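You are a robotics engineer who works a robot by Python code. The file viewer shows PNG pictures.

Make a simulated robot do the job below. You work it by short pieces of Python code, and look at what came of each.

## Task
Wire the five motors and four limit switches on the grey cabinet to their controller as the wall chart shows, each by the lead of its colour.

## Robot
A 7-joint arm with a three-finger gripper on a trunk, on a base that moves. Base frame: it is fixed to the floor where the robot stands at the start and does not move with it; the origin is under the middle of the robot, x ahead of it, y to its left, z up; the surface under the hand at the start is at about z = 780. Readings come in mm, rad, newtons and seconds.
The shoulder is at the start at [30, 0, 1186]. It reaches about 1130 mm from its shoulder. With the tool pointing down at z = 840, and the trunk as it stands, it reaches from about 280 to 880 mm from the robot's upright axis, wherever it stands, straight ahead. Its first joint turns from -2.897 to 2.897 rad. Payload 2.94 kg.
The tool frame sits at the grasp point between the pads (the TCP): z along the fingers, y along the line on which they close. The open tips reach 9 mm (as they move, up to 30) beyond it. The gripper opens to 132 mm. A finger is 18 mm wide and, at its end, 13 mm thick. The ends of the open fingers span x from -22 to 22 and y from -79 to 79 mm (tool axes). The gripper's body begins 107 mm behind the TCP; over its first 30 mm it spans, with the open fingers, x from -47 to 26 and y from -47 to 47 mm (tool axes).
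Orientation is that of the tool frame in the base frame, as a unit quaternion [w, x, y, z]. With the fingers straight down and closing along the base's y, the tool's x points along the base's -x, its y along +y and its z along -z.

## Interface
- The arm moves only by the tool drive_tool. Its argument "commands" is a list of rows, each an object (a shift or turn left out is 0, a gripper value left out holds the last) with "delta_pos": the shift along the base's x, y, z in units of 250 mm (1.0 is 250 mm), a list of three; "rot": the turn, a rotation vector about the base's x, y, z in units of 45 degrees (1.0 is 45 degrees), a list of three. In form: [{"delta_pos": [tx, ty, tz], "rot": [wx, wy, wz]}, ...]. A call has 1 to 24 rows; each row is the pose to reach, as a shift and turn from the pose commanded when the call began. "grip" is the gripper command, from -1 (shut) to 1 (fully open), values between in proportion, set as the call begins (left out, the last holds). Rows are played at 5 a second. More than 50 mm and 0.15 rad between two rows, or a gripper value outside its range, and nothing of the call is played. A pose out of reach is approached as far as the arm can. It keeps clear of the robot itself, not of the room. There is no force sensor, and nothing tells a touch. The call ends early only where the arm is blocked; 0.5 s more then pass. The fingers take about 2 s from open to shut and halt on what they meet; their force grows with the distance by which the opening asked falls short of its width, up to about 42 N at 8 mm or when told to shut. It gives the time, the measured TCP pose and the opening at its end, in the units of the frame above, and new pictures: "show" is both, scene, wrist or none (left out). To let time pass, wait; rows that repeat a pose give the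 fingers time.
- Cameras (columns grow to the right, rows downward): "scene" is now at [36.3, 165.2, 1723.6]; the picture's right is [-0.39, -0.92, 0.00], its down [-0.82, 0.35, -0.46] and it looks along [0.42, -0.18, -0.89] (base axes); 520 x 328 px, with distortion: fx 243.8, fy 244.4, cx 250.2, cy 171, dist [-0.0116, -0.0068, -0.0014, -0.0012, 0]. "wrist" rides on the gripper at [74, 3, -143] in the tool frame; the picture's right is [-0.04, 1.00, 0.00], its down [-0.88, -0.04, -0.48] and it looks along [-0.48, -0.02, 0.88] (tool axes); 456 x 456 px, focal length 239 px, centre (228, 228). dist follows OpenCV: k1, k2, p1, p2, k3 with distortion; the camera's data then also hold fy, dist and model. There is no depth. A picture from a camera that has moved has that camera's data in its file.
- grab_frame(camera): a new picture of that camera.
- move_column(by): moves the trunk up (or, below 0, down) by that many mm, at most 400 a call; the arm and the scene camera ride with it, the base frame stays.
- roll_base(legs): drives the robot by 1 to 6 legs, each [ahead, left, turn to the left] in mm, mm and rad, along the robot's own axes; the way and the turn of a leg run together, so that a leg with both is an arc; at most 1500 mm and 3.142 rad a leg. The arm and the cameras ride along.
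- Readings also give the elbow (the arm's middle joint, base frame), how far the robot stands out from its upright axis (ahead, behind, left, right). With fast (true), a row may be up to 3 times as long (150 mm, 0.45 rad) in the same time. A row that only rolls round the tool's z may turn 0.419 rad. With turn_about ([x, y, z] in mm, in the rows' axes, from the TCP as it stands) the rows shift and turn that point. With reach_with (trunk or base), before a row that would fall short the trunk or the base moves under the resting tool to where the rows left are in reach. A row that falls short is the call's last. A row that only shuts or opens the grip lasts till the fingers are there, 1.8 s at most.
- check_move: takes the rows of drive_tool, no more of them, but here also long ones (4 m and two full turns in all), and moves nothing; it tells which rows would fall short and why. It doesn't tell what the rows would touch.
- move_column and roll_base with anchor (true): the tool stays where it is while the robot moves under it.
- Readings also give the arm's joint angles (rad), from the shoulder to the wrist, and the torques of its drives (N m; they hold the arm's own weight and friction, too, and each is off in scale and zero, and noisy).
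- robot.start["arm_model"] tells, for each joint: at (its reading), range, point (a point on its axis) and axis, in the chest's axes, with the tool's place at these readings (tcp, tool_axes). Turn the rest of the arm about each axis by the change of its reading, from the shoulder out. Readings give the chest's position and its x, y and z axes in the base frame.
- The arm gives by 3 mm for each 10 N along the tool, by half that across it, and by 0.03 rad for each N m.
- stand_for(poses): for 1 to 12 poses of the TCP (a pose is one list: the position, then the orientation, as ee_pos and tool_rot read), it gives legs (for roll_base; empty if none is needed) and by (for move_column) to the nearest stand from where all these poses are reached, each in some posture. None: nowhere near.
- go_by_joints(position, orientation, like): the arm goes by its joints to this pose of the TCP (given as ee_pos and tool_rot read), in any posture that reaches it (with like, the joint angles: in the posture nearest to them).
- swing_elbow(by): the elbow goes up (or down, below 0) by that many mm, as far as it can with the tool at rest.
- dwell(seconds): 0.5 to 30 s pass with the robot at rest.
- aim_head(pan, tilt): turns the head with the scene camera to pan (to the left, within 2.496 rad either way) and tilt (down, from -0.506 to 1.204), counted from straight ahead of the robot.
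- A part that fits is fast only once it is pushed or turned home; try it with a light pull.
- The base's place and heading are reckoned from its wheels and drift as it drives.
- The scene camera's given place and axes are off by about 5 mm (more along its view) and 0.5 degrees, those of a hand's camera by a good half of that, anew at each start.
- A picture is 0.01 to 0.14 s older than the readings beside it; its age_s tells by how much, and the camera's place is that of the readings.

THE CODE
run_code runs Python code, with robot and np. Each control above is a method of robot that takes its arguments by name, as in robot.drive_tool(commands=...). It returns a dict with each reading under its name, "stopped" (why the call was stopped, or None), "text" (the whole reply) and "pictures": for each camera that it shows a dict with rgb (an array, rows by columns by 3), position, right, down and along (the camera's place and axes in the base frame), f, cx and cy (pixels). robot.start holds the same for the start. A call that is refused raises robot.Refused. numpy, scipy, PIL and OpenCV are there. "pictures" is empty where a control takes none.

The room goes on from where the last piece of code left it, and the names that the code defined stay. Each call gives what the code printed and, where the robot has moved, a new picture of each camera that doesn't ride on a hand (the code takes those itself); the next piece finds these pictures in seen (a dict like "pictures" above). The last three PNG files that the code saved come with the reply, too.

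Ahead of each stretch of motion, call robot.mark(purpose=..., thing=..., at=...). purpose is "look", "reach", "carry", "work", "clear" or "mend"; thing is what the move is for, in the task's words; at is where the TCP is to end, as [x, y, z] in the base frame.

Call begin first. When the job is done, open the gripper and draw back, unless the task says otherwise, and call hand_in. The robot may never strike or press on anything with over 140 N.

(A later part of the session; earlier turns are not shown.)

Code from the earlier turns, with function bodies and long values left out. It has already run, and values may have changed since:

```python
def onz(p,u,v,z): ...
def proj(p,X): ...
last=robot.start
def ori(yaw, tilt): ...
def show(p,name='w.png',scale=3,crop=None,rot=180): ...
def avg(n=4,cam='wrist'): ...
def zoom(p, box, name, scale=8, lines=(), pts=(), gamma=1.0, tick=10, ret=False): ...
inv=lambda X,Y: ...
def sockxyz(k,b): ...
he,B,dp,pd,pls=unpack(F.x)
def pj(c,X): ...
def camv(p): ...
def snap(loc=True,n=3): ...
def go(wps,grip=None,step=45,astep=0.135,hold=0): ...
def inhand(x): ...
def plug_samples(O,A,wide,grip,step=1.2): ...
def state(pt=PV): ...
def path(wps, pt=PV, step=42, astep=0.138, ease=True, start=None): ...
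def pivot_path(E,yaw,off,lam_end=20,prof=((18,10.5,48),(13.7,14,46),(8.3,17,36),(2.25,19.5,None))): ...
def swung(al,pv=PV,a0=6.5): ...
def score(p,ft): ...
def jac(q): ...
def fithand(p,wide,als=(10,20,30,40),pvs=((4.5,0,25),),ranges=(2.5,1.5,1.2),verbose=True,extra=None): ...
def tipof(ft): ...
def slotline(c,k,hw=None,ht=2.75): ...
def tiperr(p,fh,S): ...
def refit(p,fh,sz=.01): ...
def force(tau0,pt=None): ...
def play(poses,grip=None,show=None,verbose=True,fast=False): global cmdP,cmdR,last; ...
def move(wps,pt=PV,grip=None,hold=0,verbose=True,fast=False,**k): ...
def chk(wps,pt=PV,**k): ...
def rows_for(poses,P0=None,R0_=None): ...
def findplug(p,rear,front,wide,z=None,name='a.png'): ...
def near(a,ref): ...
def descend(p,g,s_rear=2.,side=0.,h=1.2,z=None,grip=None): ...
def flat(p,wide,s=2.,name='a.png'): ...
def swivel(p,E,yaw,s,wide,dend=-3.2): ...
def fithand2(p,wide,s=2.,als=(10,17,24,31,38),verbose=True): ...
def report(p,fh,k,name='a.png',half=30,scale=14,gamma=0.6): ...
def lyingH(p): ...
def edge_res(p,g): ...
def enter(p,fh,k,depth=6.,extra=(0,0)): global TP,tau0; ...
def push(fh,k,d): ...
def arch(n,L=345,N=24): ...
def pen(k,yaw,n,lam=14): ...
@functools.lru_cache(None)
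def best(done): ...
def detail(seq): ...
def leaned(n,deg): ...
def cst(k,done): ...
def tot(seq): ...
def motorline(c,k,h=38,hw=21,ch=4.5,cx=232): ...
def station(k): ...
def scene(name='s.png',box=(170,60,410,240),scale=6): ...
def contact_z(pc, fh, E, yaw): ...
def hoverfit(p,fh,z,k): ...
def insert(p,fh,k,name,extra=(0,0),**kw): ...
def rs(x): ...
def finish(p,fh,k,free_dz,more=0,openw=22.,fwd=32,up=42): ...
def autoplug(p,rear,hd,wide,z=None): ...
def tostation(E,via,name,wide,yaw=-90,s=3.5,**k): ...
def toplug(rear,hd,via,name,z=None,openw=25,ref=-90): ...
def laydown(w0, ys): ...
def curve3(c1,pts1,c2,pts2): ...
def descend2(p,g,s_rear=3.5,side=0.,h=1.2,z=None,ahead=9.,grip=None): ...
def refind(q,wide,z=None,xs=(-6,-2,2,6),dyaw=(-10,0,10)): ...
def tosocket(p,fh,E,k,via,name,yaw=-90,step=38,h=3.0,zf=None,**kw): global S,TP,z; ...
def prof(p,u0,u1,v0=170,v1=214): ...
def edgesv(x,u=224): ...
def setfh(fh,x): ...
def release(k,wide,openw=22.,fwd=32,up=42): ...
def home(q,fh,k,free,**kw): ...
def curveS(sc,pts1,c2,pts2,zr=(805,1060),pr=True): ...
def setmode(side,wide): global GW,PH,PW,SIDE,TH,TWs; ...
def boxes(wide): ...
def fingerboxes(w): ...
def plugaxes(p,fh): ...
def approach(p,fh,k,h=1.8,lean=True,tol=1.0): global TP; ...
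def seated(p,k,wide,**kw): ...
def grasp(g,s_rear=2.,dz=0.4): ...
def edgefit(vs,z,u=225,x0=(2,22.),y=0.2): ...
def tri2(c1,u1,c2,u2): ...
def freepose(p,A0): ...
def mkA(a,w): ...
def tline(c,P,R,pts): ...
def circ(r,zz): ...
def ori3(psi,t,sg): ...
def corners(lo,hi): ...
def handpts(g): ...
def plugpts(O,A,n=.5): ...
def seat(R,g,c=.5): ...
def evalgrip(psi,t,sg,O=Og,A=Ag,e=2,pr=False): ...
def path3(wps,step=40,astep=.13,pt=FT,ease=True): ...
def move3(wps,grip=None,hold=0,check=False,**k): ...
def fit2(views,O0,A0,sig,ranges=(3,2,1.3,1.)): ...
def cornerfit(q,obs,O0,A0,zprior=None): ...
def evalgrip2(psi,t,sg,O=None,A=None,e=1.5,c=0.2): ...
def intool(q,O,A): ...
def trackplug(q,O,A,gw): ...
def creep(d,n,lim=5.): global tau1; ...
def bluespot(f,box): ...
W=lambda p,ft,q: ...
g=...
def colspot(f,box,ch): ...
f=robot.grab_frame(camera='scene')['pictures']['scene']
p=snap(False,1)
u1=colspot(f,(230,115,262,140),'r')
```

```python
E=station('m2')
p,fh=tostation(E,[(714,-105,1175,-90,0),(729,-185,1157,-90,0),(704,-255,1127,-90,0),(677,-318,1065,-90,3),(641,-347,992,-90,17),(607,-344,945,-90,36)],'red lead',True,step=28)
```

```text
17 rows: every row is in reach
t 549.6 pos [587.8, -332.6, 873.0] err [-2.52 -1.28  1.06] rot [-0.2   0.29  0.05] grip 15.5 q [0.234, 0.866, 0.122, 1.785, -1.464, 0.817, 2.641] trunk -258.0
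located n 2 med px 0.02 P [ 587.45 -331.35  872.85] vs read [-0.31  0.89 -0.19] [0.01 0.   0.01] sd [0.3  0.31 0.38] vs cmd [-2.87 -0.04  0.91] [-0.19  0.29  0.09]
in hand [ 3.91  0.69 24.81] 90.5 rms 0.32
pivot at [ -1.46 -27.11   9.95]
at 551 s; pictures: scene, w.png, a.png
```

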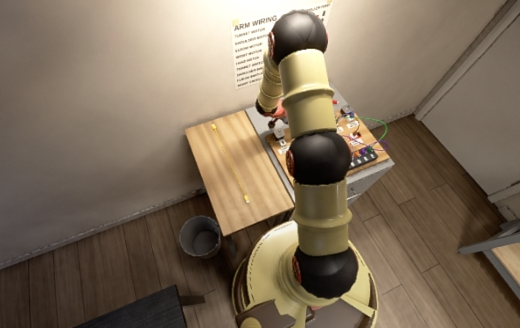

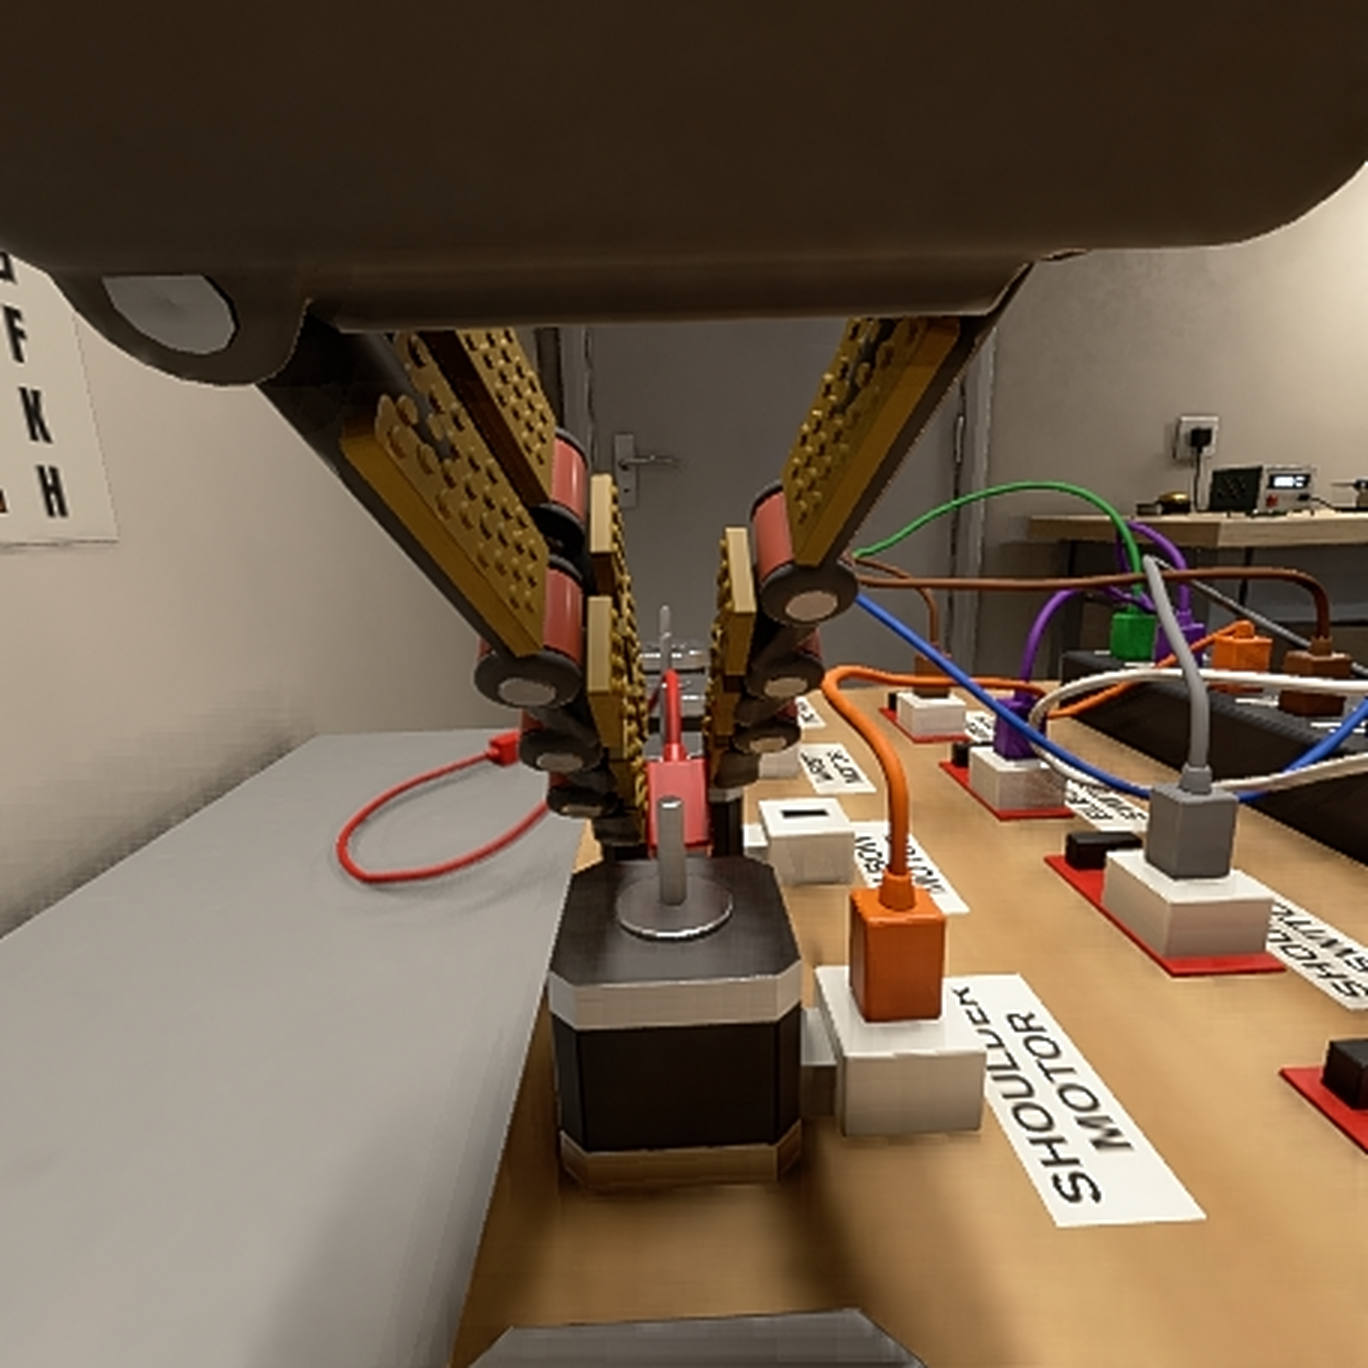

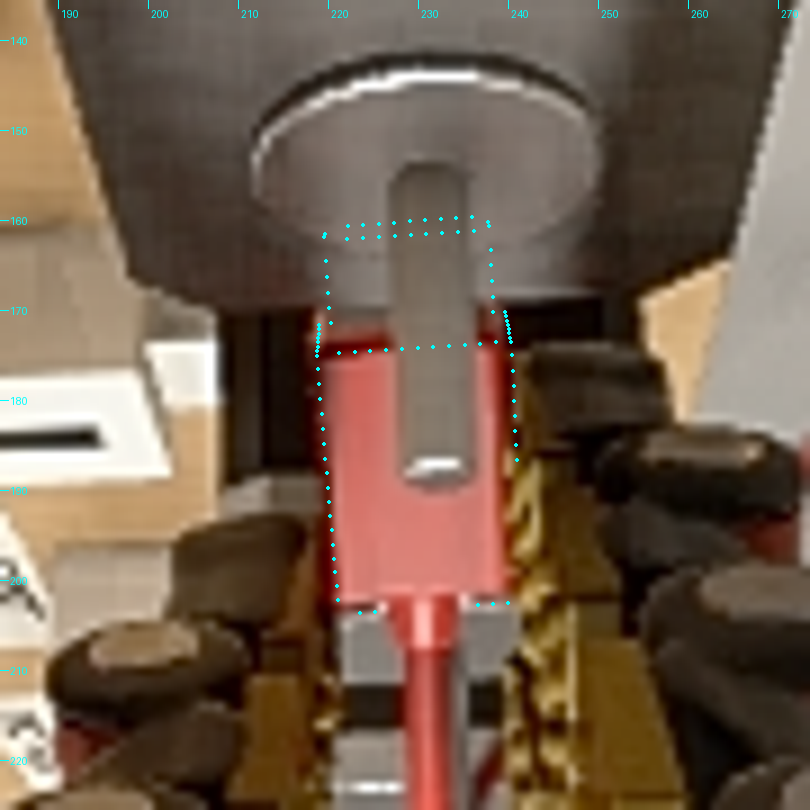

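```python
c=camv(p)
for uv,zz in (((497,748),787),((515,738),792),((420,778),783),((343,850),783),((375,878),783),((480,850),783)): print(uv,np.round(onz(c,*inv(*uv),zz)))
robot.mark(purpose='work',thing='red lead plug',at=list(E+[0,0,50]))
p,fh=swivel(p,E,-90,4.2,True,-4.7)
prof(p,222,225,172,212);print(edgesv(fh['x'],223.5));show(p)
```

```text
(497, 748) [ 688. -571.  787.]
(515, 738) [ 678. -573.  792.]
(420, 778) [ 721. -537.  783.]
(343, 850) [ 725. -454.  783.]
(375, 878) [ 702. -429.  783.]
(480, 850) [ 668. -449.  783.]
t 554.2 pos [587.3, -313.9, 888.2] err [-1.52 -2.65  1.11] rot [-0.94  0.2  -0.28] grip 15.5 q [0.372, 0.789, 0.003, 1.817, -0.745, 0.513, 1.855] trunk -258.0
located n 2 med px 0.04 P [ 587.13 -312.81  888.21] vs read [-0.29  0.28 -0.17] [ 0.01 -0.    0.01] sd [0.46 0.52 0.97] vs cmd [-1.69 -1.57  1.12] [-0.89  0.19 -0.21]
in hand [ 2.01  0.5  22.88] alpha 18.4 rms 0.34 [0.47 0.26 0.44 0.19]
tongue top root/tip (back,up) [(np.float64(-0.5), np.float64(2.7)), (np.float64(-0.1), np.float64(-5.0))]
172 [96 89 82] | 173 [96 89 82] | 174 [91 84 78] | 175 [78 71 65] | 176 [72 65 59] | 177 [62 55 48] | 178 [53 46 40] | 179 [42 34 28] | 180 [45 33 28] | 181 [32 13 10] | 182 [29  1  0] | 183 [34  2  1] | 184 [34  1  1] | 185 [36  1  0] | 186 [38  1  0] | 187 [41  2  1] | 188 [44  2  1] | 189 [45  2  1] | 190 [48  3  1] | 191 [48  2  2] | 192 [46  2  1] | 193 [44  1  1] | 194 [44  2  1] | 195 [46  3  2] | 196 [48  2  1] | 197 [50  0  0] | 198 [83 14 10] | 199 [163  74  66] | 200 [135  28  19] | 201 [142  26  16] | 202 [148  31  22] | 203 [147  32  22] | 204 [149  35  26] | 205 [149  35  25] | 206 [151  35  26] | 207 [156  38  28] | 208 [157  42  30] | 209 [148  51  40] | 210 [66  6  1] | 211 [36  8  1] | 
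[178.59 180.85 198.77 209.82]
at 554 s; pictures: scene, a.png, w.png
```

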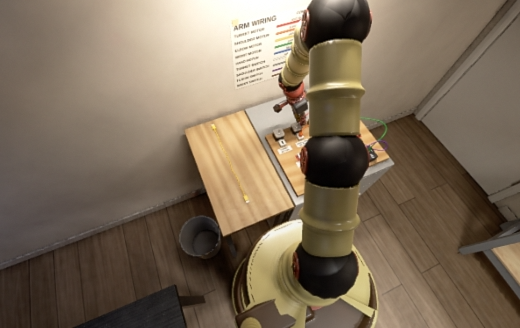

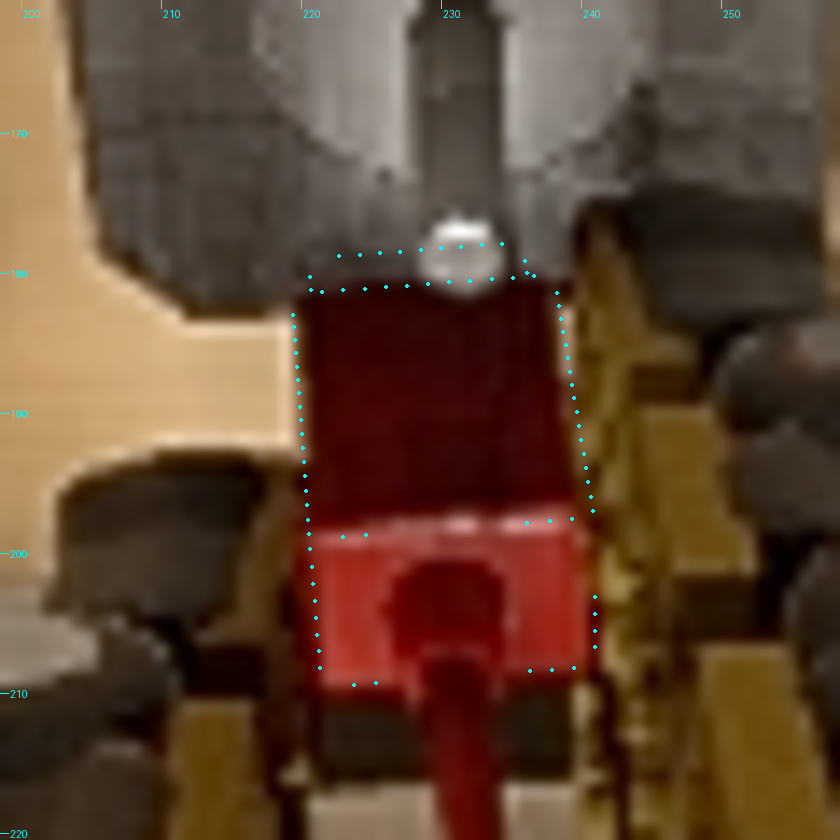

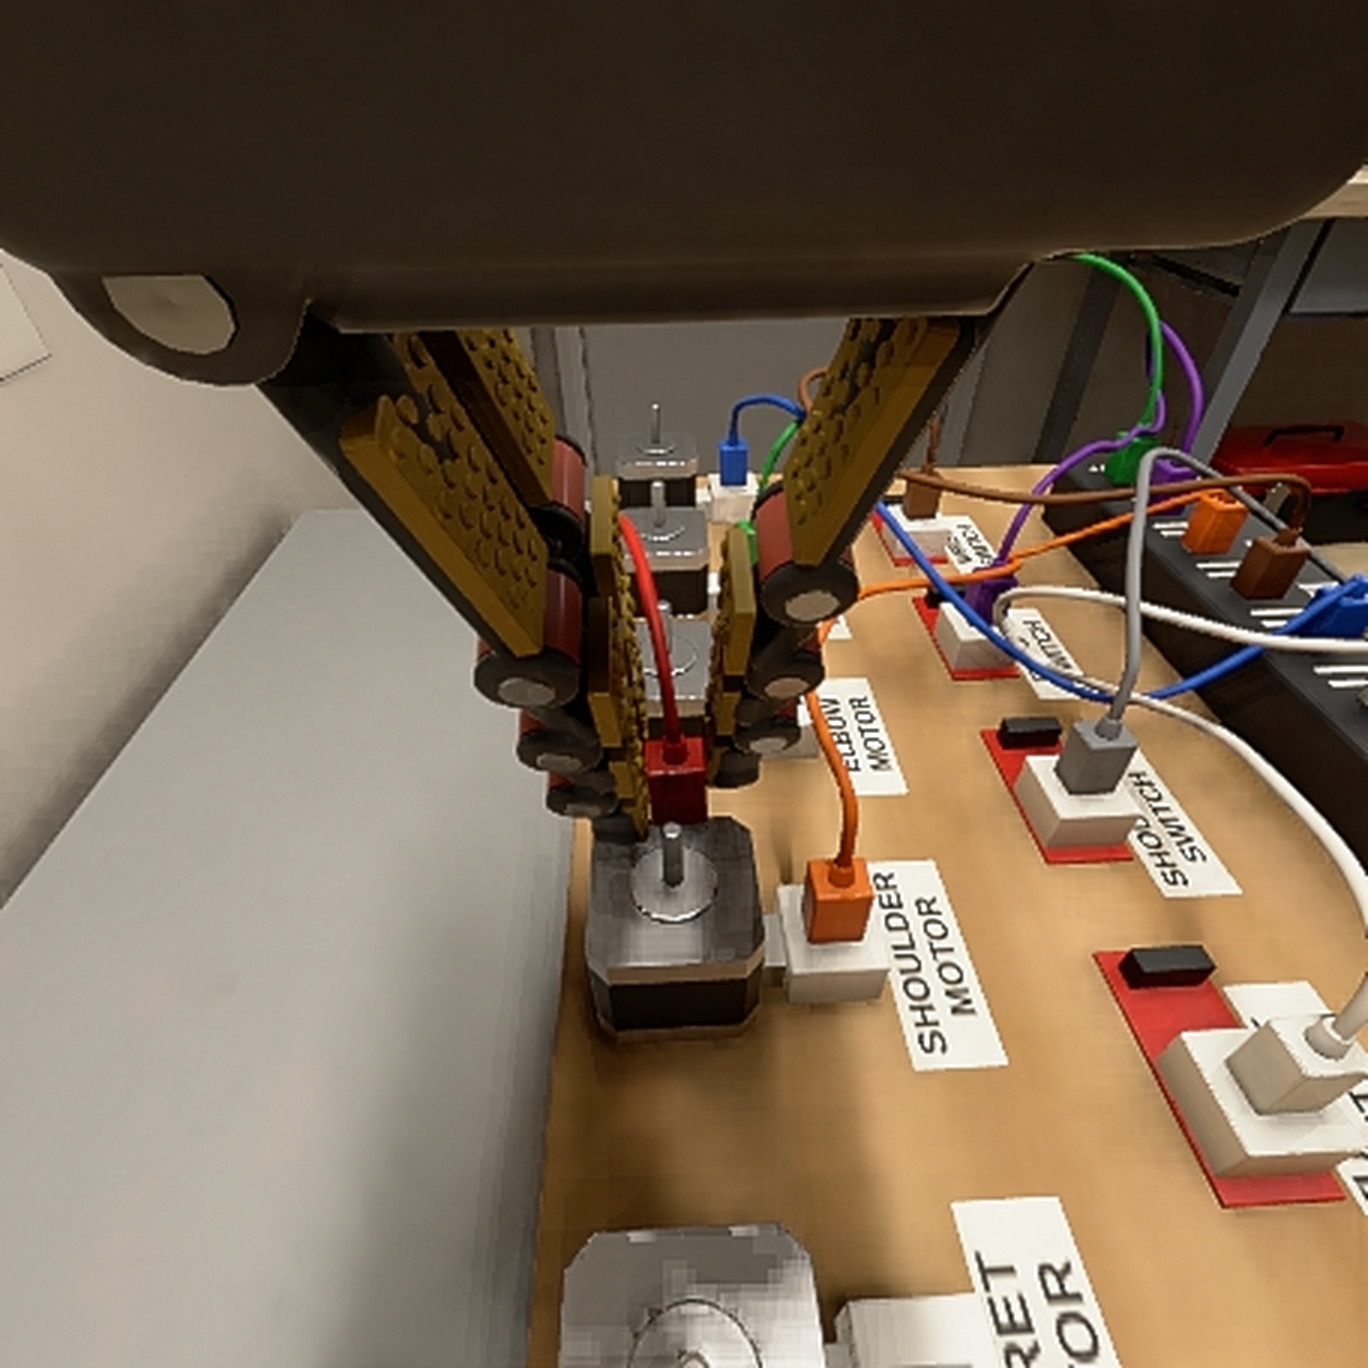

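```python
sc=avg(6,'scene');zoom(sc,(280,70,400,170),'s.png',9)
p=snap(n=5);show(p,'a.png',6,crop=(225,170,375,300))
c=camv(p)
for P_ in [(680,-573,787),(650,-634,781),(640,-520,783),(725,-454,783),(630,-450,783),(700,-634,781)]:
    uv=pj(c,np.array(P_,float));print(P_,np.round((455.5-uv)*3),np.round(proj(sc,np.array(P_,float)),1))
```

```text
located n 2 med px 0.04 P [ 587.13 -312.81  888.21] vs read [-0.28  0.28 -0.17] [ 0.01 -0.    0.01] sd [0.47 0.53 0.97] vs cmd [-1.69 -1.56  1.12] [-0.89  0.19 -0.21]
(680, -573, 787) [504. 541.] [[333.5 102.1]]
(650, -634, 781) [565. 501.] [[346.4 103.5]]
(640, -520, 783) [566. 594.] [[328.4 111.4]]
(725, -454, 783) [370. 680.] [[308.6 103.4]]
(630, -450, 783) [576. 678.] [[317.3 117.2]]
(700, -634, 781) [489. 503.] [[341.1  96.7]]
at 554 s; pictures: s.png, a.png
```

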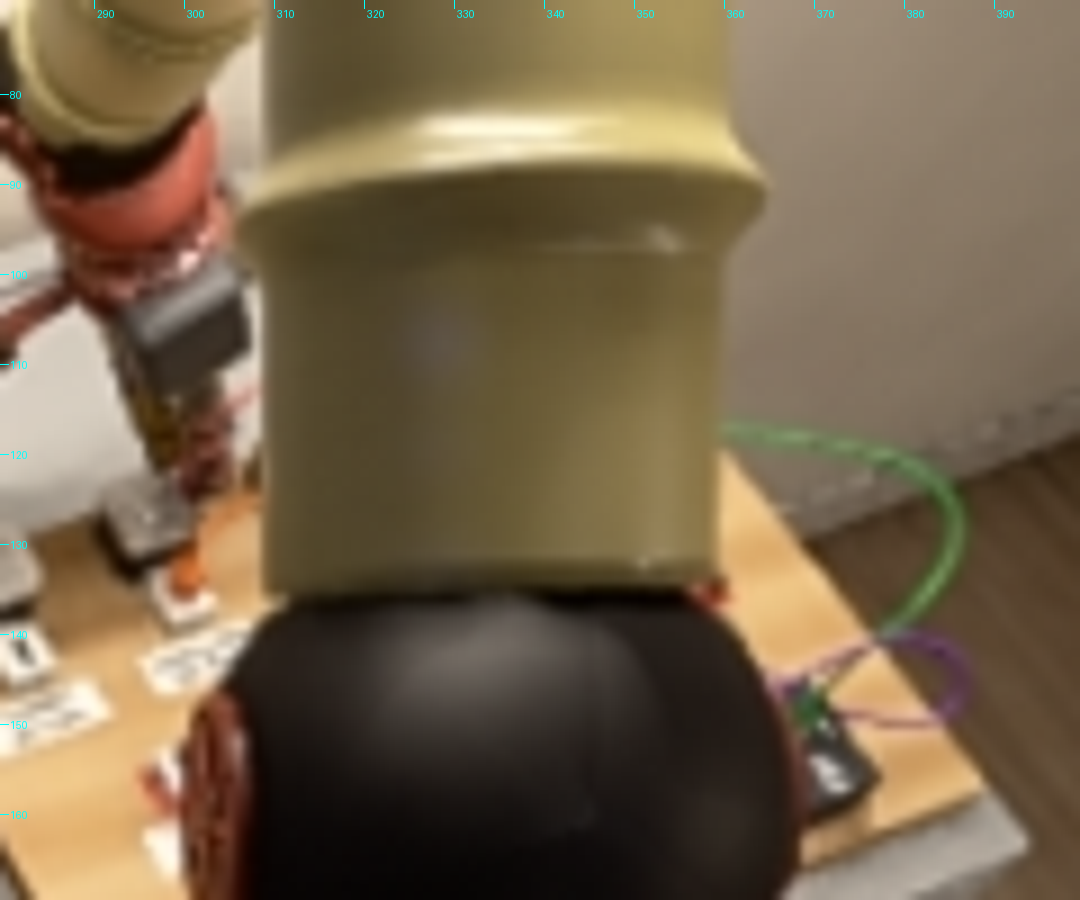

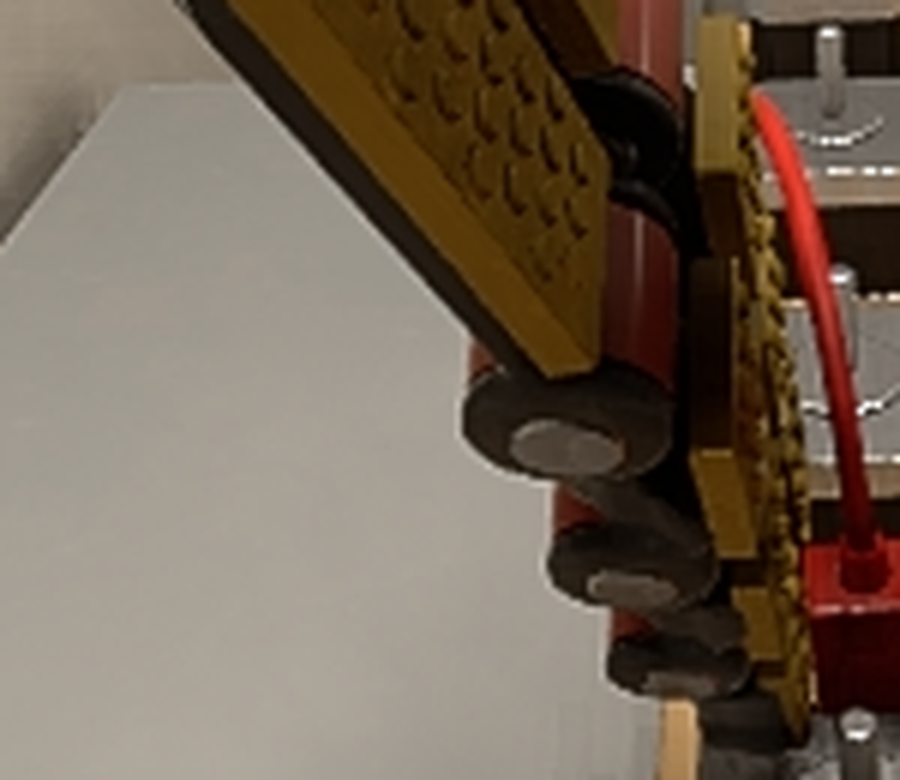

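```python
move([state()+[0,1.6,0,0,0]],step=3,ease=False)
p=snap();prof(p,222,225,176,212)
fh=fithand2(p,True,4.2)
tau1=np.array(last['joint torques'])
TP=tipof(fh);w0=state(TP)
robot.mark(purpose='carry',thing='red lead plug',at=[640,-270,975])
move([w0+[0,-6,12,0,0],(606,-320,885,-90,16),(640,-275,925,-90,13)],pt=TP,step=24)
p=snap();show(p)
sc=avg(3,'scene');zoom(sc,(280,70,400,170),'s.png',9)
```

```text
t 554.8 pos [587.5, -311.0, 888.5] err [-1.32 -1.35  1.41] rot [-0.94  0.23 -0.12] grip 15.5 q [0.37, 0.789, 0.003, 1.817, -0.745, 0.515, 1.855] trunk -258.0
located n 2 med px 0.02 P [ 587.5  -311.48  888.44] vs read [-0.06 -0.44  0.19] [-0.01  0.    0.  ] sd [0.46 0.53 0.96] vs cmd [-1.32 -1.83  1.35] [-0.84  0.17 -0.12]
176 [58 52 46] | 177 [45 38 33] | 178 [44 38 32] | 179 [42 36 30] | 180 [34 26 21] | 181 [37 25 20] | 182 [31 12  9] | 183 [26  1  0] | 184 [31  2  1] | 185 [32  1  1] | 186 [33  1  0] | 187 [34  1  0] | 188 [38  2  1] | 189 [41  2  1] | 190 [44  2  1] | 191 [46  3  2] | 192 [45  2  0] | 193 [44  1  0] | 194 [45  2  1] | 195 [48  2  1] | 196 [52  1  0] | 197 [61  0  0] | 198 [100  23  18] | 199 [167  78  71] | 200 [140  40  32] | 201 [145  41  32] | 202 [148  45  36] | 203 [148  47  38] | 204 [149  48  38] | 205 [150  48  37] | 206 [151  47  37] | 207 [156  51  40] | 208 [156  49  38] | 209 [154  54  42] | 210 [116  41  28] | 211 [49  6  1] | 
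in hand [ 1.67  0.57 22.59] alpha 17.2 rms 0.35 [0.29 0.24 0.34 0.12]
t 556.7 pos [640.7, -273.7, 979.4] err [-0.15  0.02  2.62] rot [-0.07  0.25  0.05] grip 15.5 q [0.339, 0.742, -0.087, 1.705, -0.325, 0.726, 1.468] trunk -258.0
located n 7 med px 0.05 P [ 640.39 -273.63  979.63] vs read [0.39 0.29 0.3 ] [-0.01 -0.06  0.06] sd [0.34 0.44 0.62] vs cmd [-0.46  0.09  2.85] [0.05 0.11 0.11]
at 557 s; pictures: scene, w.png, s.png
```

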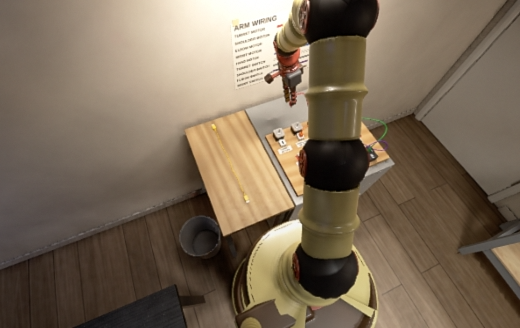

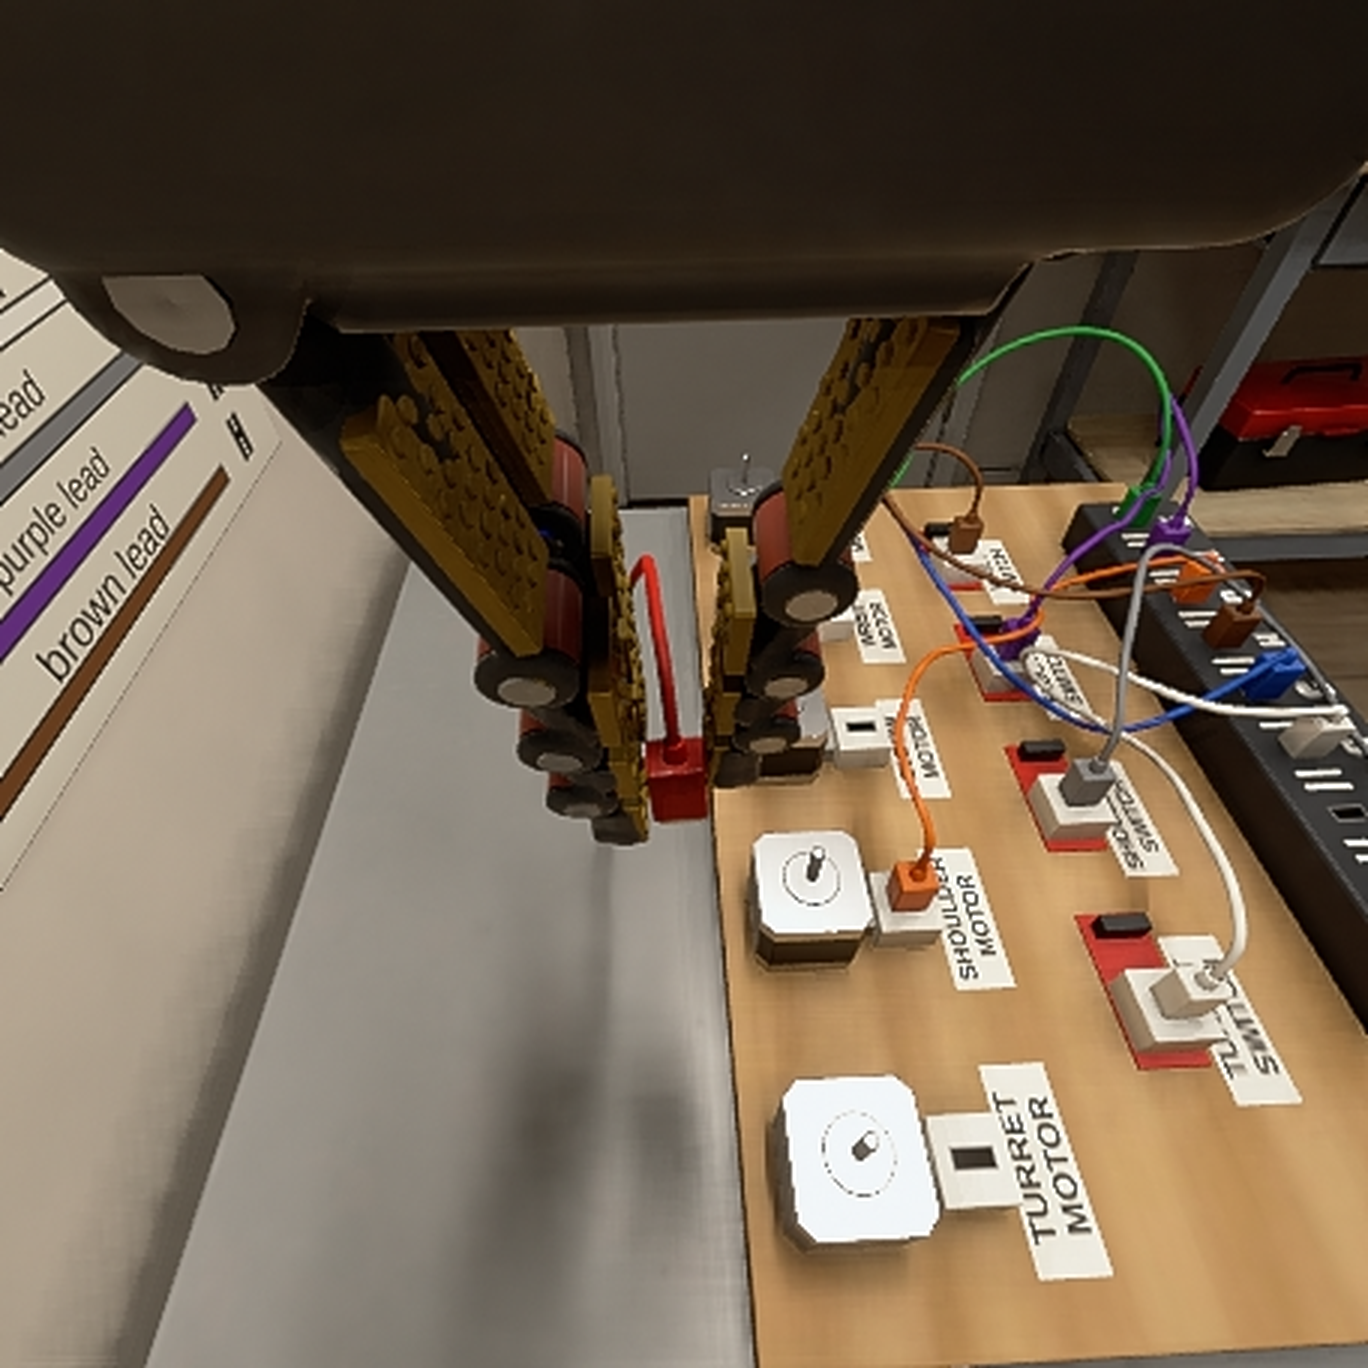

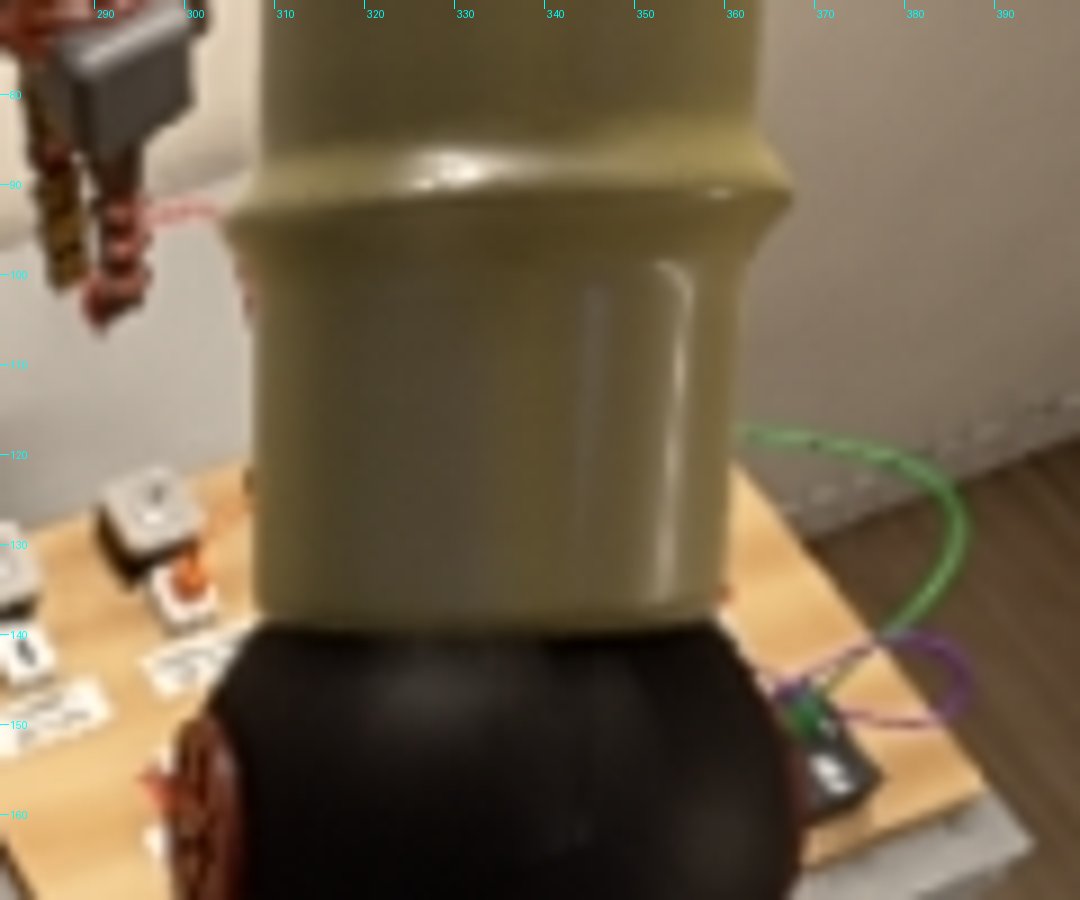

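```python
xa=edgefit([np.nan,182.1,198.4,210.2],22.6,223.5,x0=(1.7,15.),y=.4)
fh=setfh(fh,[xa[0],.4,22.6,np.radians(xa[1]),0,np.radians(1.2)])
TP=tipof(fh);lam=xa[1]-.7;S=sockxyz('m1',B)
wp=[(600,-225,915,-90,lam),(553,-207,880,-90,lam),(S[0]+1,S[1],S[2]+24,-89.9,lam),(S[0]+1,S[1],S[2]+3,-89.9,lam)]
if chk(wp,TP):
    robot.mark(purpose='carry',thing='red lead plug',at=list(S-ori(-90,lam).apply(TP)))
    move(wp,pt=TP,step=28);p=snap();show(p);fh=hoverfit(p,fh,22.6,'m1')
```

```text
z 22.6 x,alpha [ 1.92 14.69] res [ 0.04  0.06 -0.1 ]
6 rows: every row is in reach
t 558.9 pos [546.1, -205.8, 878.0] err [-1.66 -1.63  1.86] rot [-0.15  0.03  0.14] grip 15.5 q [0.265, 0.665, 0.099, 1.957, -0.613, 0.419, 1.866] trunk -258.0
located n 6 med px 0.12 P [ 546.36 -204.65  878.35] vs read [-0.63  0.75 -0.07] [ 0.    0.04 -0.03] sd [0.56 0.55 0.67] vs cmd [-1.4  -0.48  2.21] [-0.11  0.01  0.05]
[(10.0, 2.5, 2.28), (13.4, 2.2, 2.36), (13.5, 2.2, 2.33), (13.4, 2.2, 2.35), (20.9, 1.6, 2.1)] -> [ 2.25  0.31 22.6 ] 13.4
m1 tip err [-0.75 -0.95  5.14] axis tilt [-1.71 -0.75] yaw 0.4
at 559 s; pictures: scene, w.png, a.png
```

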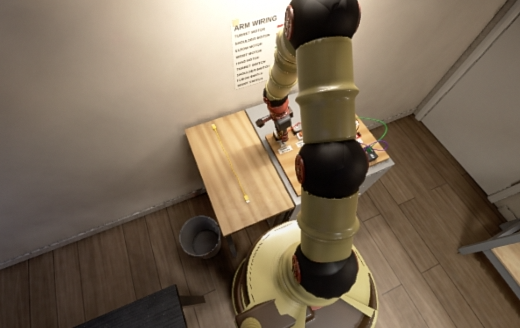

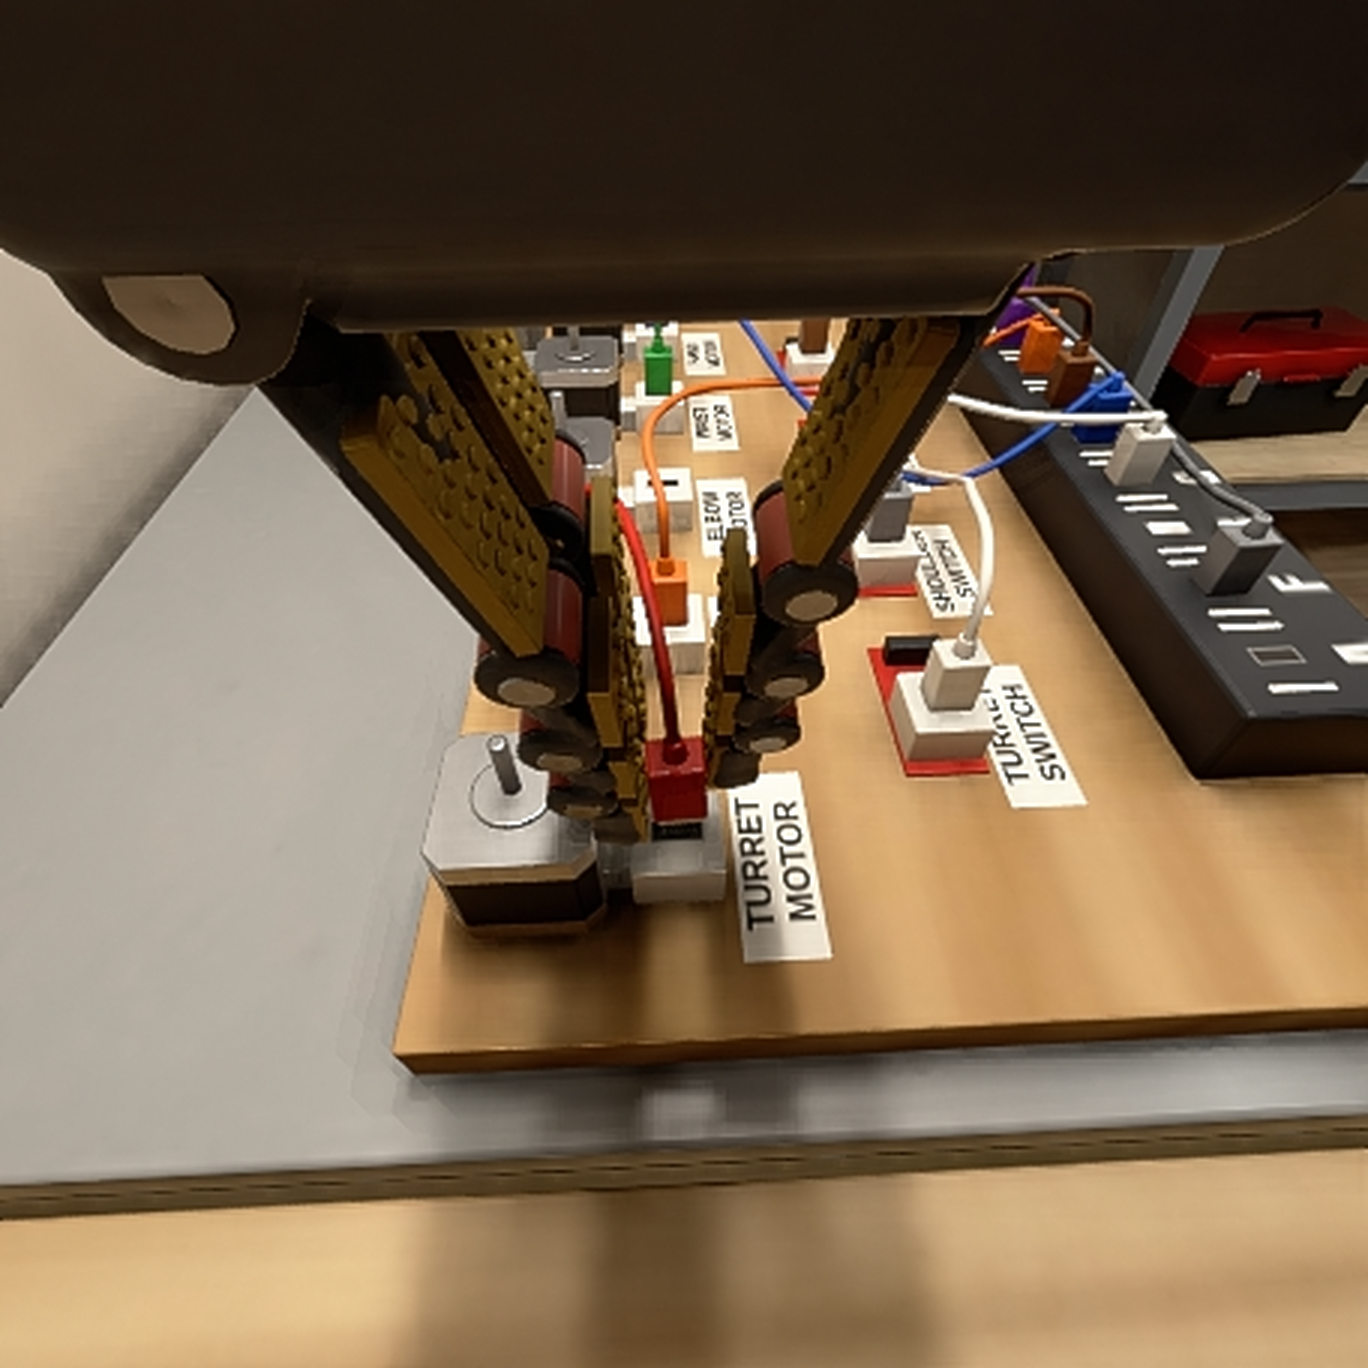

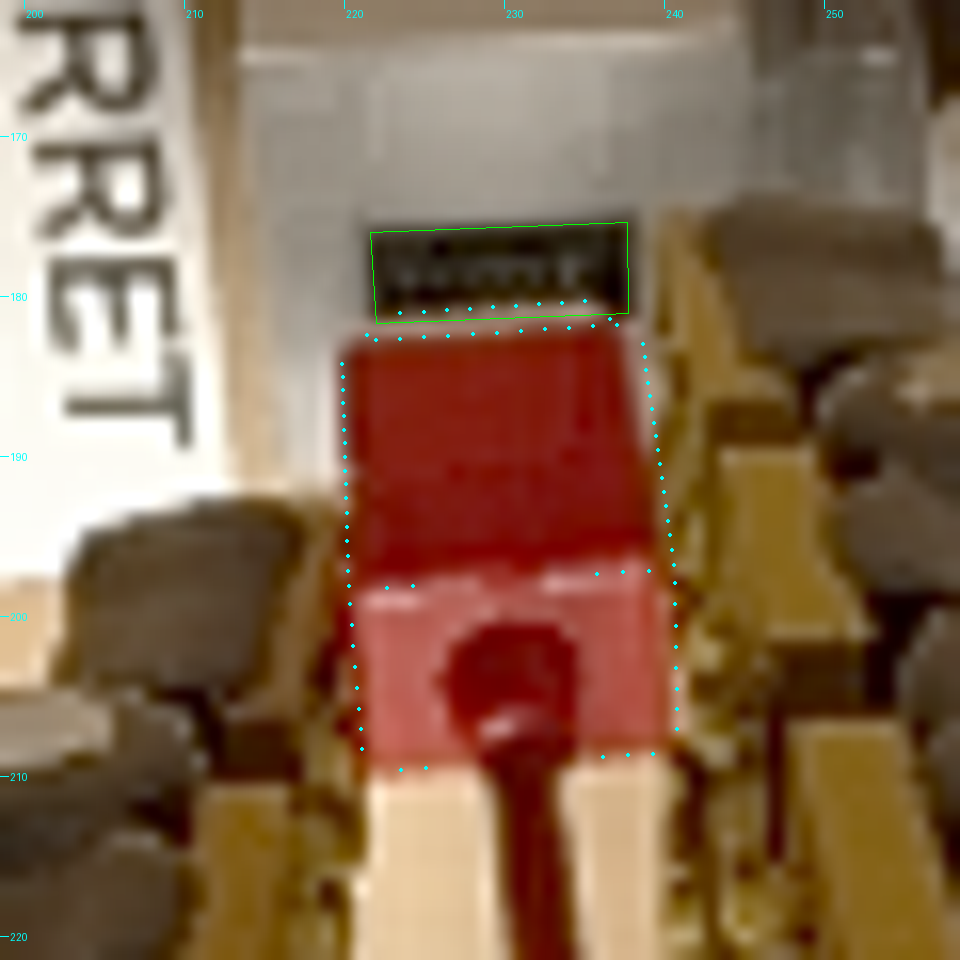

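```python
p=approach(p,fh,'m1',h=1.7)
e=report(p,fh,'m1',scale=16)
```

```text
t 559.9 pos [547.3, -203.1, 873.1] err [-1.22  0.12  0.39] rot [-0.15  0.19  0.12] grip 15.5 q [0.264, 0.672, 0.103, 1.951, -0.616, 0.417, 1.871] trunk -258.0
located n 6 med px 0.08 P [ 547.29 -203.5   874.33] vs read [ 0.08 -0.11  0.16] [-0.02  0.03 -0.02] sd [0.56 0.53 0.65] vs cmd [-1.23 -0.28  1.62] [-0.13  0.14  0.08]
m1 tip err [0.06 0.19 1.12] axis tilt [-1.84 -0.77] yaw 0.5
at 560 s; pictures: scene, a.png
```

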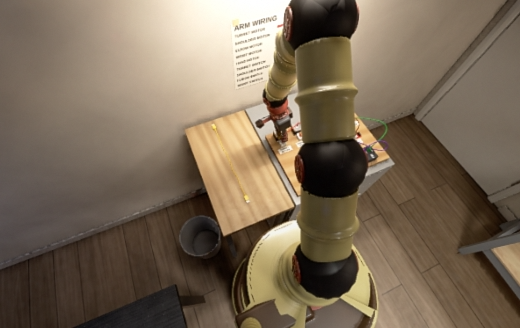

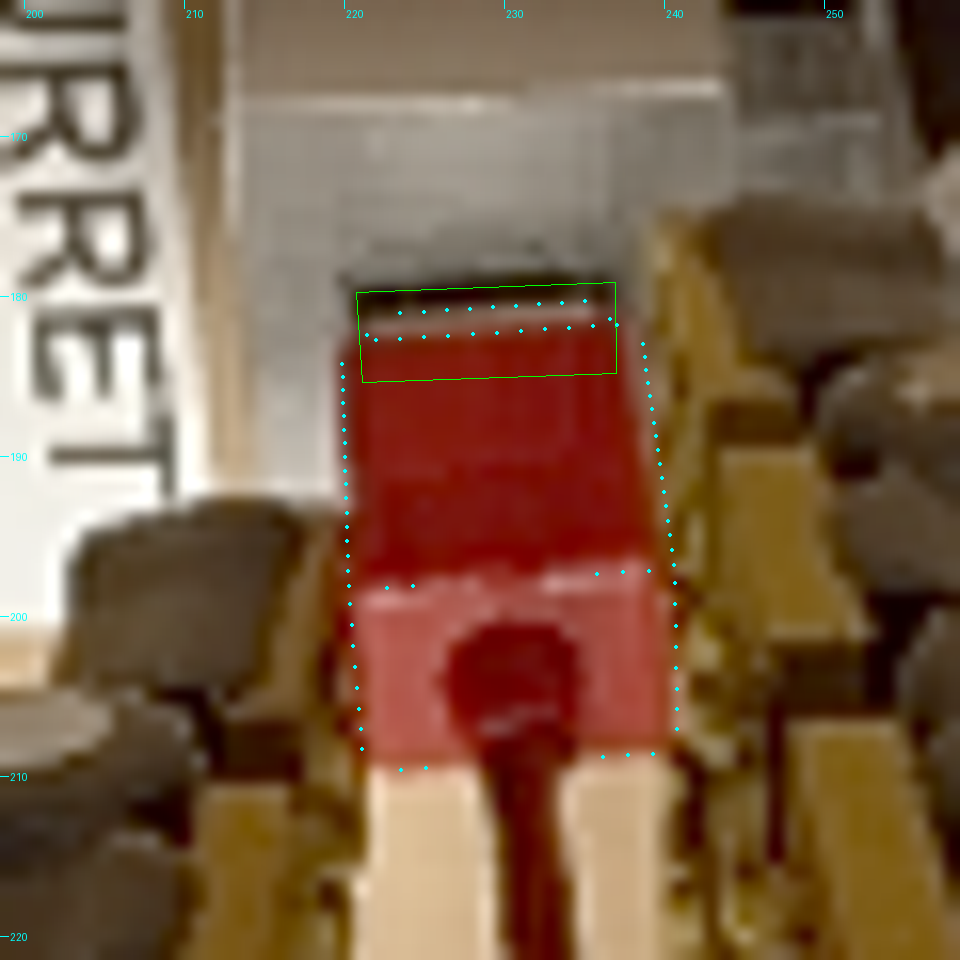

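```python
p,ok=insert(p,fh,'m1','red plug into the turret motor',extra=(.4,0),fwd=30,up=42)
print(ok)
sc=scene('s.png',(260,80,380,170),9)
```

```text
located n 5 med px 0.12 P [ 547.35 -203.41  870.52] vs read [-0.07  0.18  0.28] [-0.04  0.02  0.02] sd [0.57 0.57 0.67] vs cmd [-1.51 -0.    5.43] [-0.37 -0.02 -0.02]
m1 tip err [ 0.25  0.05 -2.68] axis tilt [-1.68 -1.01] yaw 0.4
F [ 0.28 -3.9   7.09]
located n 4 med px 0.09 P [ 547.4  -202.9   865.84] vs read [-0.38  0.2  -0.29] [-0.    0.02 -0.03] sd [0.57 0.56 0.66] vs cmd [-1.46  0.51 11.43] [-0.44 -0.15 -0.05]
m1 tip err [ 0.42  0.51 -7.35] axis tilt [-1.55 -1.08] yaw 0.3
F [-3.84 -1.52 23.67]
located n 4 med px 0.10 P [ 547.3  -203.11  865.71] vs read [-0.45  0.3  -0.17] [-0.01  0.02 -0.02] sd [0.59 0.56 0.66] vs cmd [-1.56  0.3  -0.  ] [-0.1   0.09  0.06]
m1 tip err [ 0.11  0.6  -7.5 ] axis tilt [-1.79 -0.74] yaw 0.5
F [ 1.12 -1.49 -4.61]
t 565.6 pos [544.4, -165.0, 907.3] err [-2.    0.41  0.08] rot [-0.07  0.11  0.13] grip 19.3 q [0.194, 0.604, 0.105, 1.986, -0.565, 0.457, 1.885] trunk -263.0
located n 8 med px 0.10 P [ 545.03 -164.97  908.1 ] vs read [ 0.23 -0.38  0.82] [-0.02  0.06  0.02] sd [0.46 0.5  0.66] vs cmd [-1.37  0.44  0.88] [-0.04  0.14  0.11]
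m1 seat offset [ 0.11 -0.03 -0.4 ] tilt [-0.09  1.08] sd [0.21 0.2  0.45] rms 0.20
True
at 566 s; pictures: scene, b.png, w.png, s.png
```

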